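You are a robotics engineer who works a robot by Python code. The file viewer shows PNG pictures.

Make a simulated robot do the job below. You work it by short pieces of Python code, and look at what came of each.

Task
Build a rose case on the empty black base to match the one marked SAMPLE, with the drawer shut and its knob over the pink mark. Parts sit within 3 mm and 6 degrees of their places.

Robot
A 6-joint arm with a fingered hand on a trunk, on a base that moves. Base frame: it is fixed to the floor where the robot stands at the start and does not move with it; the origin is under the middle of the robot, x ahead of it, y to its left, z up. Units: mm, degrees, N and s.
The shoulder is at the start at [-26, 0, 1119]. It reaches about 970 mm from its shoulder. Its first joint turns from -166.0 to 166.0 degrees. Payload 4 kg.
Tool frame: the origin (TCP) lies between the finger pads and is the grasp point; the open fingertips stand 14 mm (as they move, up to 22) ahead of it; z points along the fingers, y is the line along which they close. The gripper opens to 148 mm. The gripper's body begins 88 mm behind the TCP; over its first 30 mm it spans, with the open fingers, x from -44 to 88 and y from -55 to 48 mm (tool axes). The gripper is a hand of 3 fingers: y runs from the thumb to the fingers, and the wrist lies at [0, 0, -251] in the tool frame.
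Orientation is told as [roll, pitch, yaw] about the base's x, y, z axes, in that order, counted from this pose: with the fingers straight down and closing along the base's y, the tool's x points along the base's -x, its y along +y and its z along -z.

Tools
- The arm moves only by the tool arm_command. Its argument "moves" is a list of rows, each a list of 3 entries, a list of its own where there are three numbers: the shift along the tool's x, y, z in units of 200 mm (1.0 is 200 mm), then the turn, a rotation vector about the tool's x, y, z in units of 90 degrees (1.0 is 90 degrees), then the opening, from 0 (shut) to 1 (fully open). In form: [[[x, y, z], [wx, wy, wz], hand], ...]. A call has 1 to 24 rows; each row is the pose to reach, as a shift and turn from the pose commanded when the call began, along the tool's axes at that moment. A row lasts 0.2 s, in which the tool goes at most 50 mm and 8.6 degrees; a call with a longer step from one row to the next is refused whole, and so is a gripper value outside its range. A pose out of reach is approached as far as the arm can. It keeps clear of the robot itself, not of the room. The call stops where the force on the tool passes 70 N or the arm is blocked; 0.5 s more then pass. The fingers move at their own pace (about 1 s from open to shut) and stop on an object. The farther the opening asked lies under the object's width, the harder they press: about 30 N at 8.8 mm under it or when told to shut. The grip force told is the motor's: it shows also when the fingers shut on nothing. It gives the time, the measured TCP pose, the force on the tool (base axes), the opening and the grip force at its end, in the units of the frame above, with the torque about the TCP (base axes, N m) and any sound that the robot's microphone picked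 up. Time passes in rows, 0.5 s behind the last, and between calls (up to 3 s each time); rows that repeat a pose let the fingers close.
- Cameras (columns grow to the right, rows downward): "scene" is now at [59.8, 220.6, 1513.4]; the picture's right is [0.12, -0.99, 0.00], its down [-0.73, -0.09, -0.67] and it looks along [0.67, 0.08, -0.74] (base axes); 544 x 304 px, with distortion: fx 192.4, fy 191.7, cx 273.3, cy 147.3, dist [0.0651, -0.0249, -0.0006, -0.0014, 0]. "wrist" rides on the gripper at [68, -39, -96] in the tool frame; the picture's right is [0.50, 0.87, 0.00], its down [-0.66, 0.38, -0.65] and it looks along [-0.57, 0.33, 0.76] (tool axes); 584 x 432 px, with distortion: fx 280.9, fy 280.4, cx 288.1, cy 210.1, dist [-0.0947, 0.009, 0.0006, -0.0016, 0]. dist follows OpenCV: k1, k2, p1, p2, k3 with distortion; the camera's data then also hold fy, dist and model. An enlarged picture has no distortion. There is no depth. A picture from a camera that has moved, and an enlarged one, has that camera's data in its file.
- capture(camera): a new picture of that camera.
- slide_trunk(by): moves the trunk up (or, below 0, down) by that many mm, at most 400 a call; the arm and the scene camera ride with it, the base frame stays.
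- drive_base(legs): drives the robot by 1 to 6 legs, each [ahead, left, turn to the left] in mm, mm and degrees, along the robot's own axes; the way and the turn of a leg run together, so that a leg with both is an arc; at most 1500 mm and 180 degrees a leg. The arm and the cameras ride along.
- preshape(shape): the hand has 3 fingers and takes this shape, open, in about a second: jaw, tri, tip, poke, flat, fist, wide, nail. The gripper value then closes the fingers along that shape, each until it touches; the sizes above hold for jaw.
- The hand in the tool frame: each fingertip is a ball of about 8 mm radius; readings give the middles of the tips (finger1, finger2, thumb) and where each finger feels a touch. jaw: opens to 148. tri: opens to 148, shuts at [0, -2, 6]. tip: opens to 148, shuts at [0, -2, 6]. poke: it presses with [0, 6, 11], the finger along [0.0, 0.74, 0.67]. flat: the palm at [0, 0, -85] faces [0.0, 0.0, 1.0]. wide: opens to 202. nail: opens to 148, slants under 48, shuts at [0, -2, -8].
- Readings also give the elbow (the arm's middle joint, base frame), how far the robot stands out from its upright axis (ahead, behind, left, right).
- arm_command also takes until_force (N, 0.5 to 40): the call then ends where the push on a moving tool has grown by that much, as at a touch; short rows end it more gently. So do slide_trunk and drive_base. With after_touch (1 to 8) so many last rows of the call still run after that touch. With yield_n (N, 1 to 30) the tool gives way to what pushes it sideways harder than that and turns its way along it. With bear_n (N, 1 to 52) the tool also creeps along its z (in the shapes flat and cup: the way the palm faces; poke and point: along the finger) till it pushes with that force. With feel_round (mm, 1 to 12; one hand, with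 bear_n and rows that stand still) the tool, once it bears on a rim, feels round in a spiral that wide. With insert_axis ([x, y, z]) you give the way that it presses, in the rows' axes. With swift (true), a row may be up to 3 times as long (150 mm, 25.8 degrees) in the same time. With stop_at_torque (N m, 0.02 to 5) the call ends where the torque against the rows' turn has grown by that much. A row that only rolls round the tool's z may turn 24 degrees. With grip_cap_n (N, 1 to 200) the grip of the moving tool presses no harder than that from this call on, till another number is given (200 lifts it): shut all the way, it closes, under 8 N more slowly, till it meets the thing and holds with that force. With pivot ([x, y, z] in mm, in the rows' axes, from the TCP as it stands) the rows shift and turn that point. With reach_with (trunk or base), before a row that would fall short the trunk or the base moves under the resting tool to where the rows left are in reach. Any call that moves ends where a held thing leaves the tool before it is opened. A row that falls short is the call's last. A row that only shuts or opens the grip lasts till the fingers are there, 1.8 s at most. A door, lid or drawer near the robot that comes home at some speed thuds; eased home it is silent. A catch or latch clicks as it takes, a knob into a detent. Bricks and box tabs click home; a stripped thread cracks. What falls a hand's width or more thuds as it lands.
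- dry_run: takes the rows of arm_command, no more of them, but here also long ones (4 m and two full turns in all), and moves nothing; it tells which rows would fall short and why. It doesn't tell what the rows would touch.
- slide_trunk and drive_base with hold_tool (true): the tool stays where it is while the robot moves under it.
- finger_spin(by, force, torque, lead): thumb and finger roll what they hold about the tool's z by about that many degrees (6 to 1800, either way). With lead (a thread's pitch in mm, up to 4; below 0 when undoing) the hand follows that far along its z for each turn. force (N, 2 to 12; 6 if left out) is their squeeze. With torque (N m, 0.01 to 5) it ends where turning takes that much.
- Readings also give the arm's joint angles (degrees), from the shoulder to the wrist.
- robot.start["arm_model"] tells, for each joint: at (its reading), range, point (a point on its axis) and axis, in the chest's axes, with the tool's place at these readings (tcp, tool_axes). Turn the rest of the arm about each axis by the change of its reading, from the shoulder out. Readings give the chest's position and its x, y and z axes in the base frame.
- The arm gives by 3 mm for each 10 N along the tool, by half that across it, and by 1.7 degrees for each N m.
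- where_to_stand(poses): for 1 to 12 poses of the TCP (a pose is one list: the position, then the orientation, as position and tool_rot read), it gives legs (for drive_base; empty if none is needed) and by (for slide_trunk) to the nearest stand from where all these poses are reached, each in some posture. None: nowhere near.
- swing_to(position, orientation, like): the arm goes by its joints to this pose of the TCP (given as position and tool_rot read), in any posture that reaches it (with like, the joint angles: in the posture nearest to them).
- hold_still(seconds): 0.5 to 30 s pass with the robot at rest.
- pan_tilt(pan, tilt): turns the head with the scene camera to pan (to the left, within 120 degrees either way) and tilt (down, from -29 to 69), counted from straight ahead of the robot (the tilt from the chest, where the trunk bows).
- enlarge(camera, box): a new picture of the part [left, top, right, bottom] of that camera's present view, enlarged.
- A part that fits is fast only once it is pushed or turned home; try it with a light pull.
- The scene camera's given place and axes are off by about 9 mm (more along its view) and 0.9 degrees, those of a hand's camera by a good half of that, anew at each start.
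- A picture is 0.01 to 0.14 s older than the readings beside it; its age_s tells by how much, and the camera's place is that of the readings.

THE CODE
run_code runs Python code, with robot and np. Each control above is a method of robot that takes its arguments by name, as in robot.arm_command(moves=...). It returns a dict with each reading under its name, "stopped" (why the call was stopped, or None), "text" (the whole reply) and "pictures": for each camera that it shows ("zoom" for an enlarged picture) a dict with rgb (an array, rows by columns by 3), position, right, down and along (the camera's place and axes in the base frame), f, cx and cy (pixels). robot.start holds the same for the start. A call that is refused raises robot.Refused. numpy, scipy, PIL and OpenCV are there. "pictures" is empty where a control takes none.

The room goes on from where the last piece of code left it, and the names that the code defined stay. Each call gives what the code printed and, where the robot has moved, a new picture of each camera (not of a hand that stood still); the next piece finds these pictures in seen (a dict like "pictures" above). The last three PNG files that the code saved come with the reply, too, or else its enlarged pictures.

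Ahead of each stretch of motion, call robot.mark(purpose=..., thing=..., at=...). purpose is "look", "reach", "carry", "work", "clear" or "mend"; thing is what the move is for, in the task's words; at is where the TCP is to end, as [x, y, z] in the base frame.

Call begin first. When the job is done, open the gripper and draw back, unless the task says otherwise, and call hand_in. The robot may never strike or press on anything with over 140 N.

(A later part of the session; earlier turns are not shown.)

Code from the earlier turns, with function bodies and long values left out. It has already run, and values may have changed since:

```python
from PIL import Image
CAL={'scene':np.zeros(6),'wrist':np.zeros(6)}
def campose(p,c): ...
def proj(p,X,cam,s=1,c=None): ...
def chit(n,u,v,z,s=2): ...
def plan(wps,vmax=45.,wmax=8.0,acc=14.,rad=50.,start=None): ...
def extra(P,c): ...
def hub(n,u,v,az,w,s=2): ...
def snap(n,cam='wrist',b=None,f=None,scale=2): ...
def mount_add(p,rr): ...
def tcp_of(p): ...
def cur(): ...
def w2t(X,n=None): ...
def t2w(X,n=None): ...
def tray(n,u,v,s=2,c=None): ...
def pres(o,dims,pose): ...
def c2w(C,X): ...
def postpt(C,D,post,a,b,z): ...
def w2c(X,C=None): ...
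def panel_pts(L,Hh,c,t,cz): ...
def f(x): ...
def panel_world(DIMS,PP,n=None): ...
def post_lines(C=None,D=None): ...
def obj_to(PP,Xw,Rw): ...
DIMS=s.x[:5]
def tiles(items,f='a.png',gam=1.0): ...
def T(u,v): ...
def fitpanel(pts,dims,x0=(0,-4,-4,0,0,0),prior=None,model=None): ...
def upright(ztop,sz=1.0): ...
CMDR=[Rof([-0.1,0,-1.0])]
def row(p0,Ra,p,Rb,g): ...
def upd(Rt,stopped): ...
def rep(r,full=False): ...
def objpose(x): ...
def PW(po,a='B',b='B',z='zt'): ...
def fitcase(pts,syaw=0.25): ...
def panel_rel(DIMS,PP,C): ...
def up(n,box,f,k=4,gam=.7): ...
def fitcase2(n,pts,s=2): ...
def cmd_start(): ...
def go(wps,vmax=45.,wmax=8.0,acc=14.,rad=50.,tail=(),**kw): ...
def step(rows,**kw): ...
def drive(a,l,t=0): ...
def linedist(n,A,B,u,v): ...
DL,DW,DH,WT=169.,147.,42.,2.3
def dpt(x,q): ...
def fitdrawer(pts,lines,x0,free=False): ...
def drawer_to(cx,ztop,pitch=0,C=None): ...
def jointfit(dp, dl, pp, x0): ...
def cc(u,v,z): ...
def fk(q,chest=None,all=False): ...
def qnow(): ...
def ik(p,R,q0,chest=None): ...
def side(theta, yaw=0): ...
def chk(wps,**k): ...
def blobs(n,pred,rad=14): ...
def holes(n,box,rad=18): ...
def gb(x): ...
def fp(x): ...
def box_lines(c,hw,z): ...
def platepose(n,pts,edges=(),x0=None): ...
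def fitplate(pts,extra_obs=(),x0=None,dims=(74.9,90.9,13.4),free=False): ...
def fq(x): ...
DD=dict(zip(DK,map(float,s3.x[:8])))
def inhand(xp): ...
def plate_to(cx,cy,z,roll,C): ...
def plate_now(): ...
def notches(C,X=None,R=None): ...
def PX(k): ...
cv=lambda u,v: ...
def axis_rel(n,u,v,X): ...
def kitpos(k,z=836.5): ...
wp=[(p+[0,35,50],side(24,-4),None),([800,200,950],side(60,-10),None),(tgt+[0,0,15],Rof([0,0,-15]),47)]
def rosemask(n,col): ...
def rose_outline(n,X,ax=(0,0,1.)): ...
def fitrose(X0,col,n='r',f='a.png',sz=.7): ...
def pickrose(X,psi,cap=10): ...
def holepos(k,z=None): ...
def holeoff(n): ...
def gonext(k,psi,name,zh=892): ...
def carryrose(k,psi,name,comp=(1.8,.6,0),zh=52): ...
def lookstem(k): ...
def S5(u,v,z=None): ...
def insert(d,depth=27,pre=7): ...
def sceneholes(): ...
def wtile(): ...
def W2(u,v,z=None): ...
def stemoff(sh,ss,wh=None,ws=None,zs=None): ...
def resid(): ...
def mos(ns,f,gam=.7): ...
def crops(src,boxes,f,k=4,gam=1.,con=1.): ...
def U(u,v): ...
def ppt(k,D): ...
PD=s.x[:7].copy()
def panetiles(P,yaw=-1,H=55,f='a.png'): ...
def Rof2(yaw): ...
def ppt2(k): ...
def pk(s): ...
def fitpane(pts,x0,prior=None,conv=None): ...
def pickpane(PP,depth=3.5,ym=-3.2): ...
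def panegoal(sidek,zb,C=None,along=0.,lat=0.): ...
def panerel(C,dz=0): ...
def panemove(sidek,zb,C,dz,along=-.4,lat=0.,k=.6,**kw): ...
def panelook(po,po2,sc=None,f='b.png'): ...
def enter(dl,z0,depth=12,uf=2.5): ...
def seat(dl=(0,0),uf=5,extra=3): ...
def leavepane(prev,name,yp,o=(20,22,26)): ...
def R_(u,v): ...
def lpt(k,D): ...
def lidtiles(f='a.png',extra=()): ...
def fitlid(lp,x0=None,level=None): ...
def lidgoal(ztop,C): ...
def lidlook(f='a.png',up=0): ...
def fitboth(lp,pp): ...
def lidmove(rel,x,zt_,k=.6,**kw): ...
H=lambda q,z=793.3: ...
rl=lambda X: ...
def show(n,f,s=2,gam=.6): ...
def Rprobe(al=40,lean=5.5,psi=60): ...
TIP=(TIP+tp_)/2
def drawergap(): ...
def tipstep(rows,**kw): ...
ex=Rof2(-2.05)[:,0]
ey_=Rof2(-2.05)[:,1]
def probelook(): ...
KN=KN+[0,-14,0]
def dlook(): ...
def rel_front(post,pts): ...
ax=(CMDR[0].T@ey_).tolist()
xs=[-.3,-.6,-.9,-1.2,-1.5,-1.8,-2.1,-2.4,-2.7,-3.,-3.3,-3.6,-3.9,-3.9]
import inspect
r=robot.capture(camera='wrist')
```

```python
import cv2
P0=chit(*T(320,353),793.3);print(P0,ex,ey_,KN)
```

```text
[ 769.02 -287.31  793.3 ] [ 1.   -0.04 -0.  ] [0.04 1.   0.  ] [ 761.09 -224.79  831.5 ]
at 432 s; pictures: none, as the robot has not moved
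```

```python
def ortho(cam,org,ur,vr,z,sc=20,hw=24,step_mm=25,gam=.5):
    us=np.arange(ur[0],ur[1],1/sc);vs=np.arange(vr[0],vr[1],1/sc)
    UU,VV=np.meshgrid(us,vs)
    X=np.array([org[0],org[1],z])+UU[...,None]*ex+VV[...,None]*ey_
    base=robot.capture(camera=cam)['pictures'][cam]
    out=np.zeros(UU.shape+(3,),np.uint8)
    for v0 in np.arange(vr[0],vr[1],step_mm):
        m=(vs>=v0)&(vs<v0+step_mm)
        c=proj(base,X[m].reshape(-1,3).mean(0),cam)[0]
        Wd,Ht=(584,432) if cam=='wrist' else (544,304);hh=hw*Ht/Wd
        u=float(np.clip(c[0],hw,Wd-hw));v=float(np.clip(c[1],hh,Ht-hh))
        p=snap('o_',cam,[u-hw,v-hh,u+hw,v+hh])
        uv=proj(p,X[m].reshape(-1,3),cam).reshape(X[m].shape[:2]+(2,)).astype(np.float32)
        out[m]=cv2.remap(p['rgb'],uv[...,0],uv[...,1],cv2.INTER_LINEAR)
    return us,vs,np.clip((out/255.)**gam*255,0,255).astype(np.uint8)
us,vs,O=ortho('wrist',P0,(-12,14),(-18,84),793.3,sc=12,hw=24,step_mm=17,gam=.45)
O2=O.copy()
for a in range(-10,14,2):
    j=int((a+12)*12);O2[::6,j]=(255,0,0) if a else (0,255,0)
Image.fromarray(np.concatenate([O,O2],1).transpose(1,0,2)).save('o.png')
```

```text
at 432 s; pictures: o.png
```

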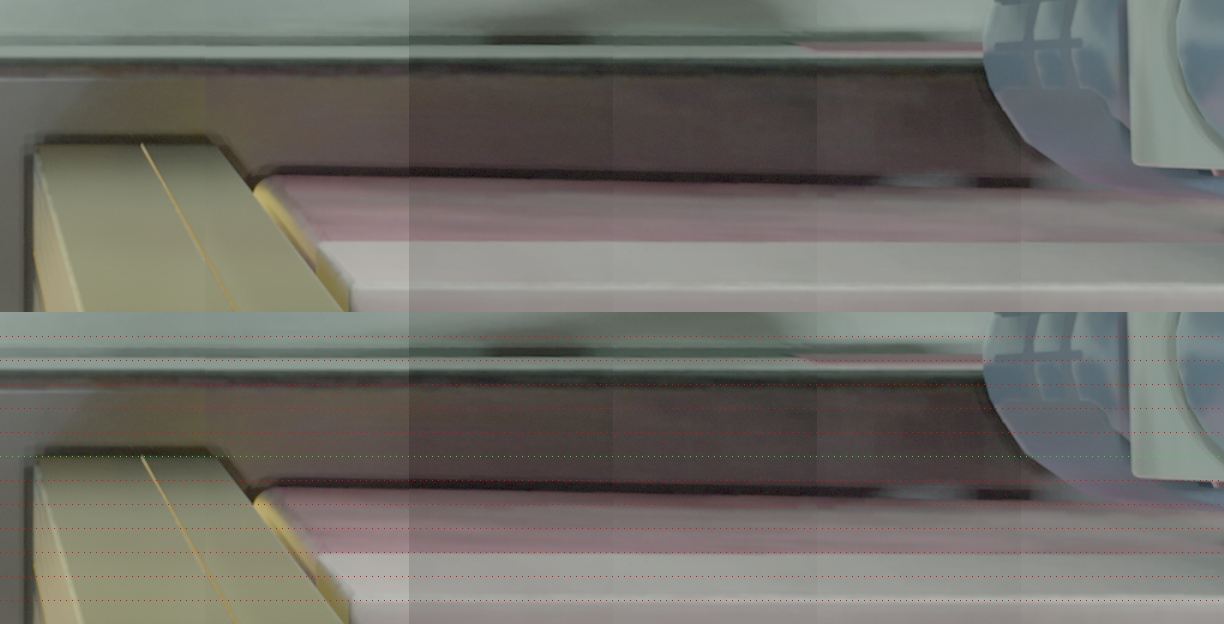

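```python
ez=np.array([0,0,1.])
p0=cur()[0].copy()
robot.mark(purpose='clear',thing='drawer',at=(p0-7*ey_-14*ex+130*ez).round(1).tolist())
rows=[(-3*ey_-0.7*ex,None),(-6*ey_-2*ex+3*ez,None),(-7*ey_-3*ex+8*ez,None)]
for h in np.arange(13,129,5.75)[:21]:
    rows.append((-7*ey_-(2.5+0.09*h)*ex+h*ez,None))
print(len(rows),rows[-1])
r=step(rows,until_force=4)
print(r['stopped'],t2w(TIP))
```

```text
24 (array([-14.26,  -6.49, 128.  ]), None)
t 437.6 tcp [ 731.97 -320.36 1007.39] [-28.3, 31.36, 48.12] | read [731.5, -320.2, 1006.6] F [-0.8, 0.8, 0.3] T [0.03, -0.02, 0.01] w 202.2 ff 0.1 stop None 
  q [19.9, 25.7, 0.0, 101.8, -57.9, 42.2, -119.4] tips [[94.9, 54.9, -12.0], [-91.7, 53.0, -8.0], [0.7, -109.5, -14.2]] {}
None [[ 745.02 -230.54  944.61]]
at 438 s; pictures: scene, wrist
```

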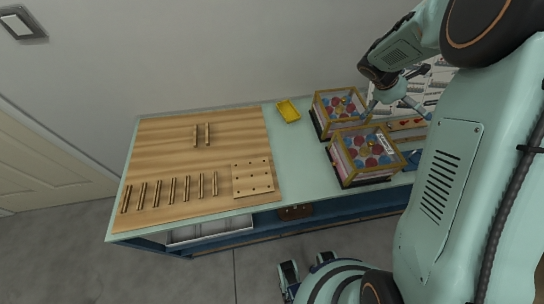

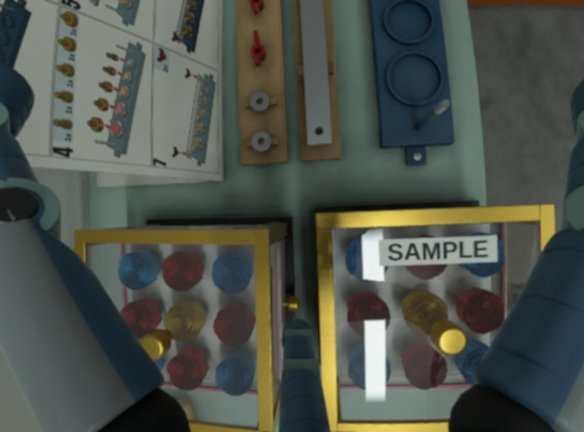

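```python
tiles([('n1','wrist',[770,-290,795],16),('n2','wrist',[766,-214,808],16),('m5','scene',[770,-190,810],14),('m6','scene',[800,-215,860],50)],'b.png',.5)
us,vs,O=ortho('wrist',P0,(-20,20),(-22,100),793.3,sc=10,hw=24,step_mm=31,gam=.45)
O2=O.copy()
for a in range(-18,20,2):
    j=int((a+20)*10);O2[::6,j]=(255,0,0) if a else (0,255,0)
Image.fromarray(np.concatenate([O,O2],1).transpose(1,0,2)).save('o.png')
```

```text
at 438 s; pictures: b.png, o.png
```

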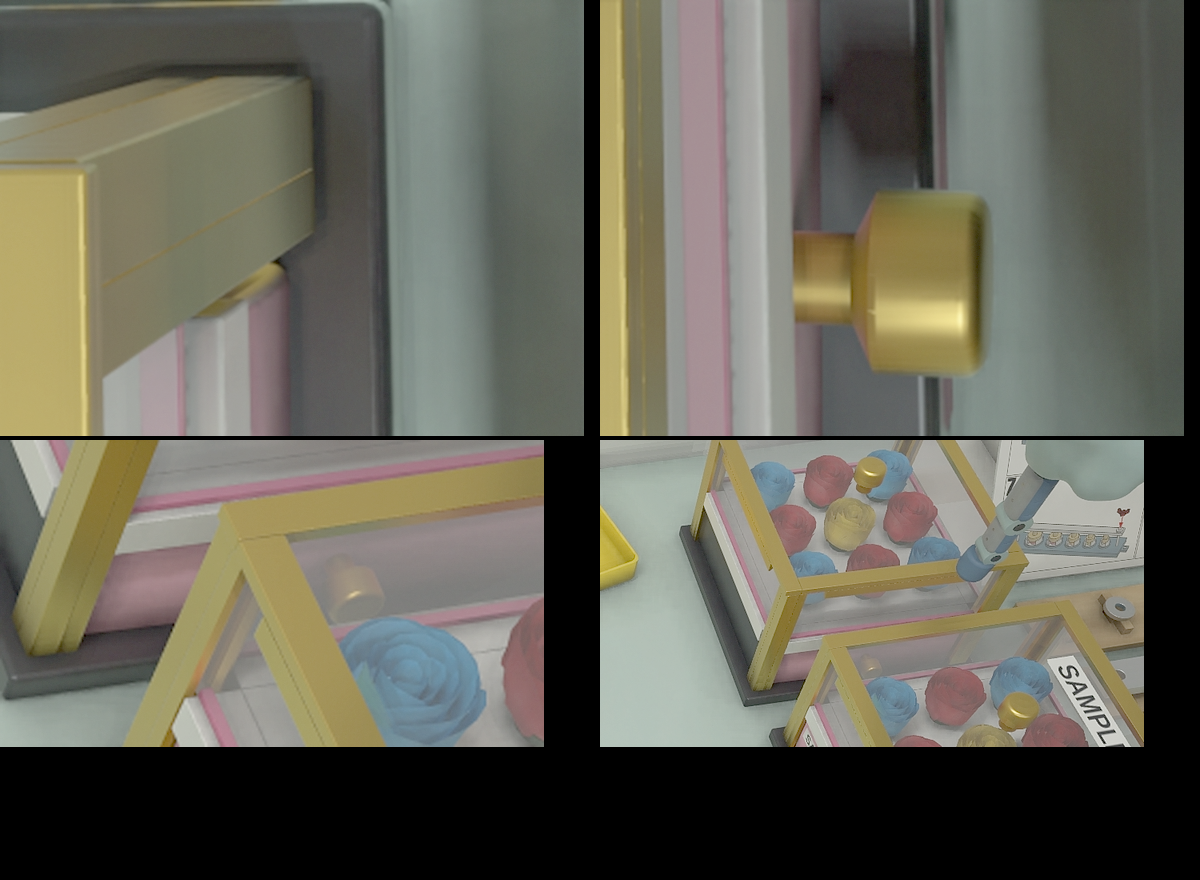

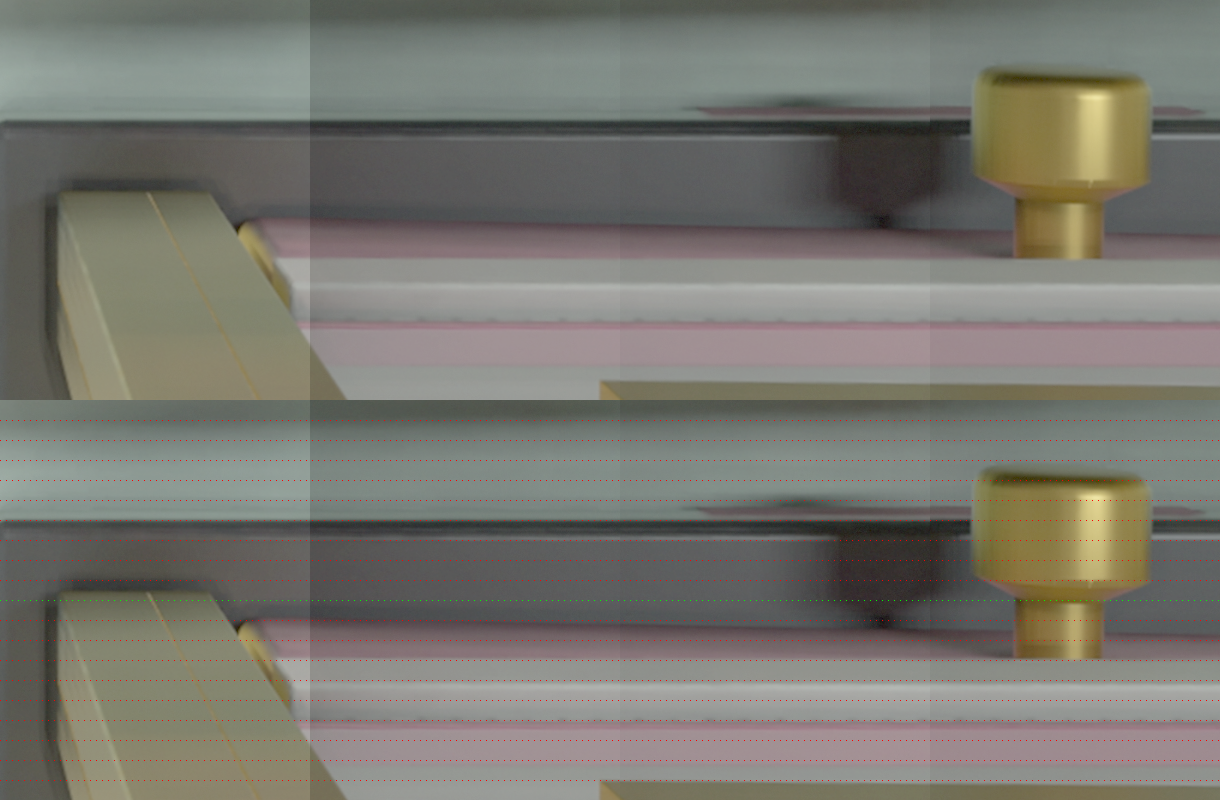

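```python
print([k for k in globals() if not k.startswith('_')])
base=robot.capture(camera='wrist')['pictures']['wrist'];o,Rc=campose(base,CAL['wrist']);print(o,(o-P0)@ex,(o-P0)@ey_)
oc=np.array([(o-P0)@ex,(o-P0)@ey_,o[2]-793.3])
# profiles across knob head / neck / mirror image / post
g=O.astype(float)
for nm,rows_ in [('head',(110,150)),('neck',(205,250)),('mirror',(140,175))]:
    j0,j1=rows_;pr=g[:,j0:j1].mean(1)
    f=pr[:,0]-pr[:,2] if nm!='mirror' else pr[:,1]
    d=np.gradient(cv2.GaussianBlur(f[:,None],(1,0),0,sigmaY=3)[:,0])
    seg=np.arange(940,1200) if nm!='mirror' else np.arange(790,965)
    print(nm,vs[seg[d[seg].argmax()]],vs[seg[d[seg].argmin()]])
```

```text
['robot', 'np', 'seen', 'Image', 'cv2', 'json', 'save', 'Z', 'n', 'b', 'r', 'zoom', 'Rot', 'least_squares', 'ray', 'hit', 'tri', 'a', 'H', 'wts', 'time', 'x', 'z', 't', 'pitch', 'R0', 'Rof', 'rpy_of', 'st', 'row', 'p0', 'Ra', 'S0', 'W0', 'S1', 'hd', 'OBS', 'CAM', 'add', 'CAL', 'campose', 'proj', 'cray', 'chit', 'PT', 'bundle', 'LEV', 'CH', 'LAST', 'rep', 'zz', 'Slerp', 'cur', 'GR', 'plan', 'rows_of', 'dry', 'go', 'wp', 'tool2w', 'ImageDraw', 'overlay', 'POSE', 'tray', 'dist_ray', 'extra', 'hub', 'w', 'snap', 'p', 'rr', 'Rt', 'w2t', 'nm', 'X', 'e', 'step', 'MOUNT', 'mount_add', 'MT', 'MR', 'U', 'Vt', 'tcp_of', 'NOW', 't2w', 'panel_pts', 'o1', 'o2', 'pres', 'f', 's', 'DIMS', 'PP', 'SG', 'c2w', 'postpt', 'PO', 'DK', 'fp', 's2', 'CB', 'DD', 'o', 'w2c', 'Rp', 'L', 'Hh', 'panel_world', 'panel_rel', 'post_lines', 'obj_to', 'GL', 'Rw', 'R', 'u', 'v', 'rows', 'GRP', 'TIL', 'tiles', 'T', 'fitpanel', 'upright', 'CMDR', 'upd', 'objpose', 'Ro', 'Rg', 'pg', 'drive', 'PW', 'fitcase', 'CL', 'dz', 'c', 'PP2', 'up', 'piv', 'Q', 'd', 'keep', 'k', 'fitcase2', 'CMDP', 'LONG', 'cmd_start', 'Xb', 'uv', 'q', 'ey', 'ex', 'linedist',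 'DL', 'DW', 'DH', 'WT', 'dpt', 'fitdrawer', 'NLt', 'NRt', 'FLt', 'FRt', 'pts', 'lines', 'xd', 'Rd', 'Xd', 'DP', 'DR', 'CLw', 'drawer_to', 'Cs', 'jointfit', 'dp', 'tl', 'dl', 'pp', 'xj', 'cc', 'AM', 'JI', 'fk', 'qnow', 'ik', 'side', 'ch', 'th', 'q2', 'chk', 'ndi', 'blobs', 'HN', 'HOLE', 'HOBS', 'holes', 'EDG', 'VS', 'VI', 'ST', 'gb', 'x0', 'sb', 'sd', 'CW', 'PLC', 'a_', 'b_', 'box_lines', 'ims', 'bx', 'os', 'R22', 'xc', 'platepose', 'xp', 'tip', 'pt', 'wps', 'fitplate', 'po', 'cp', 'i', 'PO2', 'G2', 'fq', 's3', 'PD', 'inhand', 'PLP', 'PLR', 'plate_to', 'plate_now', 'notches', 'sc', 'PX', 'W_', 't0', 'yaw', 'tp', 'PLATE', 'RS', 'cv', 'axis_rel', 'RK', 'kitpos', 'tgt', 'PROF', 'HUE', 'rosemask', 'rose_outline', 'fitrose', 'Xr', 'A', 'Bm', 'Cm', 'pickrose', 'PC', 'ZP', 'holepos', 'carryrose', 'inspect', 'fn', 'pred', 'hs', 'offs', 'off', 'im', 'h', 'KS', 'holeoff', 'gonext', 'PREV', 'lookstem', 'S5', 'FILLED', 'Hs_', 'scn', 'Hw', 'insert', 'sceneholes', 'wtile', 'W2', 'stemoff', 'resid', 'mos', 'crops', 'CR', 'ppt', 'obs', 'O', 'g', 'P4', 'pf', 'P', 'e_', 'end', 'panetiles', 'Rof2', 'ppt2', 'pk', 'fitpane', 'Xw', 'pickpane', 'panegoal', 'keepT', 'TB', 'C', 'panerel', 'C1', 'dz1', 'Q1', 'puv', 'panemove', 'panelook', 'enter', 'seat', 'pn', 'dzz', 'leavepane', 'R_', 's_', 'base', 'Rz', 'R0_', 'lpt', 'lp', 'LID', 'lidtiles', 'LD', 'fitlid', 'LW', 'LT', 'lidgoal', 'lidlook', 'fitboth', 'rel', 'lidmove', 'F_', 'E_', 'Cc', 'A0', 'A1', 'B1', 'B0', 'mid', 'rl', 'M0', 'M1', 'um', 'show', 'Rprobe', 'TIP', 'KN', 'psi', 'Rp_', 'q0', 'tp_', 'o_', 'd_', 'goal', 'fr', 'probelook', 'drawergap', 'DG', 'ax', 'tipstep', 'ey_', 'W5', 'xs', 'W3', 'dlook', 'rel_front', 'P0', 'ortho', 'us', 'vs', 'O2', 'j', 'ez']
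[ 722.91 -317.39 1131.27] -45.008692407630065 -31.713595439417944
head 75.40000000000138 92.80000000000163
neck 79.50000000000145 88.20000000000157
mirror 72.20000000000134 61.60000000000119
at 438 s; pictures: none, as the robot has not moved
```

```python
print(DL,DW,DH,WT,DIMS,DD, PD if np.size(PD)<20 else '')
a1=(79.5+88.2)/2-oc[1];a2=(72.2+61.6)/2-oc[1];Hc=oc[2]
h=Hc*(a1-a2)/(a1+a2);y=a1*(Hc-h)/Hc+oc[1];print('knob h',h,'y',y,'minus post',y-(-1.0),'rel mid',y+1.0-76.05)
for h in (21,22.2,23,24,25):print(h,a1*(Hc-h)/Hc+oc[1]+1.0-76.05)
```

```text
169.0 147.0 42.0 2.3 [164.23  45.04   2.55   2.91   3.98] {'Hs': 90.5690052643664, 'zt': 907.950352982923, 'zb': 793.2642127246125, 'B': 8.416354848785366, 'W': 14.537677245027869, 'I': 9.536364927025856, 'r1': 2.5019010669203645, 'r2': 6.856041271306534} [164.1   54.91   2.46   3.93 151.25   2.9    3.16]
knob h 26.747031863697607 y 74.70428782280432 minus post 75.70428782280432 rel mid -0.34571217719567926
21 1.619391822620031
22.2 1.2090713553411803
23 0.935524377155275
24 0.5935906544229113
25 0.25165693169053327
at 438 s; pictures: none, as the robot has not moved
```

```python
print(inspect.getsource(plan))
goal=cur()[0]+np.array([-55,-15,115.])
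wps=[(goal,CMDR[0],148)]
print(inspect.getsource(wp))
```

```text
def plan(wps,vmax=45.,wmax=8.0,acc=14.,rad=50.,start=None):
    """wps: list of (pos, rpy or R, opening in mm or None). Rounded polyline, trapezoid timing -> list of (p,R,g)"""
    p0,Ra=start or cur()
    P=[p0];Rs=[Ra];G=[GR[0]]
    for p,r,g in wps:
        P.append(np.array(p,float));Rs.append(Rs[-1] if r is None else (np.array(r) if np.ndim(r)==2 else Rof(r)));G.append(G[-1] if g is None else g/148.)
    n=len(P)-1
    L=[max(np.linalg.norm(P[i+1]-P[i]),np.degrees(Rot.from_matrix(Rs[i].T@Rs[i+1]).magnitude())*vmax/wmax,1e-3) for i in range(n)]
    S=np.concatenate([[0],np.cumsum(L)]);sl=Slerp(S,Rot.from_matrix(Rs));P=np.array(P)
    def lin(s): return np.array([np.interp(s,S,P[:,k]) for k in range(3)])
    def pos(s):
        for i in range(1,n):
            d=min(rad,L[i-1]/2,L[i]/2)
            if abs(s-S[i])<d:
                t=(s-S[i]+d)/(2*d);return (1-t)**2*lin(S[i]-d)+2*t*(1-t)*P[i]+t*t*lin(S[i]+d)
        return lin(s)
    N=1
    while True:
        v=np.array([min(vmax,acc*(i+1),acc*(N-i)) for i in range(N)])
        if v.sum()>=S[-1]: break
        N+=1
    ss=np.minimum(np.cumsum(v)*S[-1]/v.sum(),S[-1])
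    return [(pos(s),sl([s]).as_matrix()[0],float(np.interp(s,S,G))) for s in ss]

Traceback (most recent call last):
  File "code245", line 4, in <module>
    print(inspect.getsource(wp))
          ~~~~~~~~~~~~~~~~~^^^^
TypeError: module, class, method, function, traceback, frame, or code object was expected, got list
at 438 s; pictures: none, as the robot has not moved
```

```python
goal=cur()[0]+np.array([-55,-15,115.])
wps=[(goal,CMDR[0],148)]
if chk(wps):
    robot.mark(purpose='clear',thing='rose case',at=goal.round(1).tolist())
    r=go(wps)
    tiles([('f1','wrist',[862,-216,880],85),('f2','wrist',[640,-225,880],85),('f3','scene',[862,-216,850],36),('f4','scene',[640,-225,850],42)],'b.png',.7)
```

```text
6 rows; min [  20.27   10.36  102.55  -57.04   42.39 -136.67] max [  24.88   24.13  105.12  -47.92   46.14 -120.69] end [  24.88   10.36  105.1   -47.92   46.14 -136.67] err 0.0 maxstep [1.28 3.88 0.99 2.56 1.09 4.48]
t 439.2 tcp [ 676.38 -334.27 1120.98] [-28.63, 31.17, 47.95] | read [676.5, -333.8, 1121.4] F [1.1, 0.1, -1.3] T [0.01, 0.0, 0.0] w 202.2 ff 0.1 stop None 
  q [24.9, 10.4, 0.0, 105.4, -48.1, 45.7, -136.5] tips [[94.9, 54.9, -12.0], [-91.7, 53.0, -8.0], [0.7, -109.5, -14.2]] {}
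  err [-0.59  1.1  -1.41]
at 439 s; pictures: scene, wrist, b.png
```

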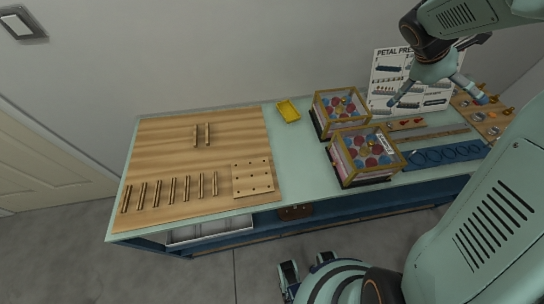

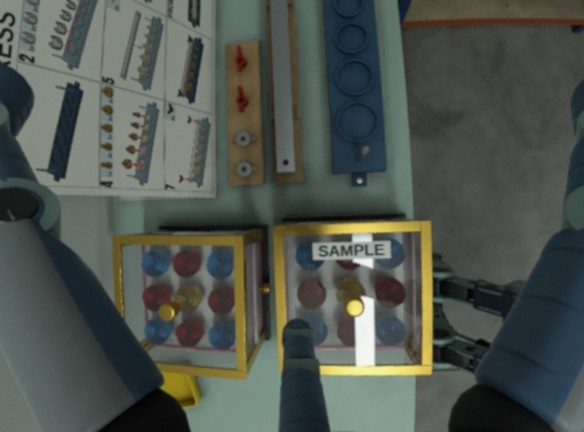

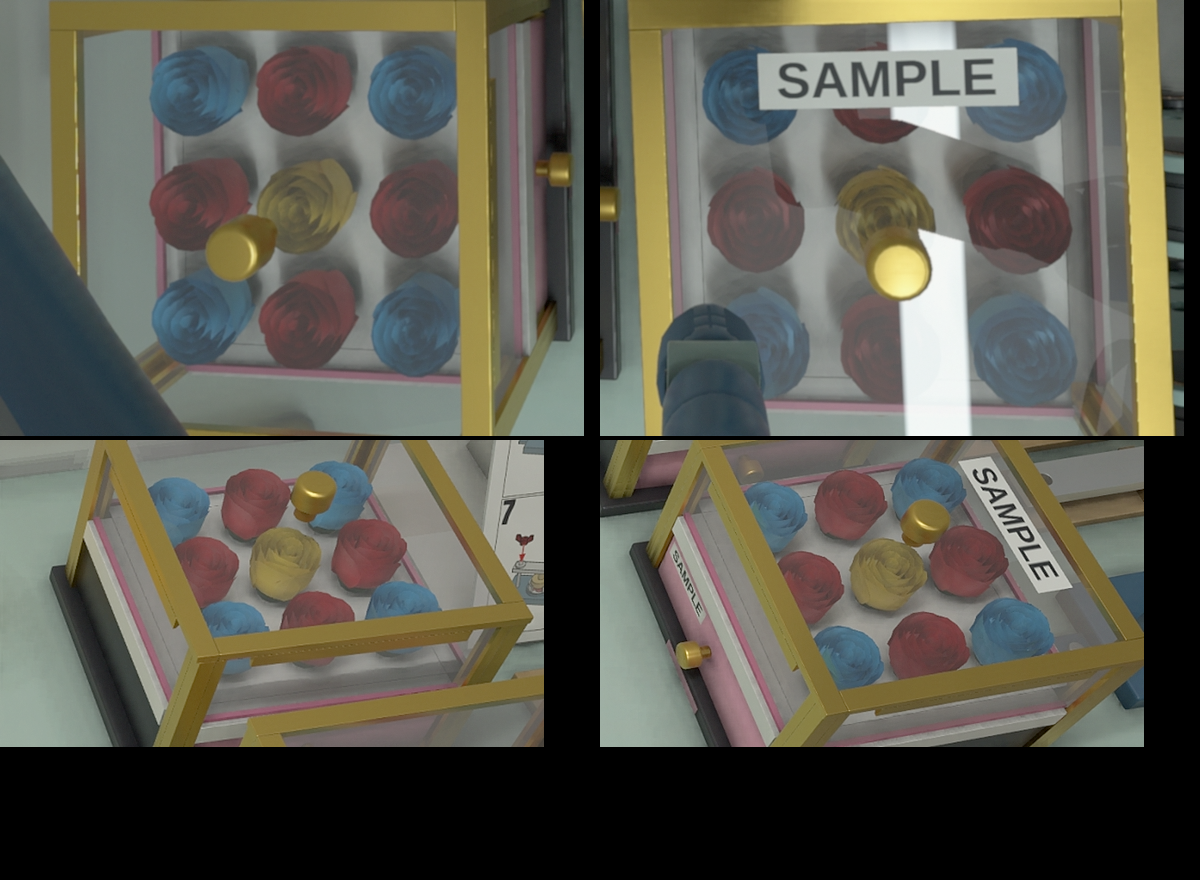

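Request:
hand_in()

```text
Handed in.
```

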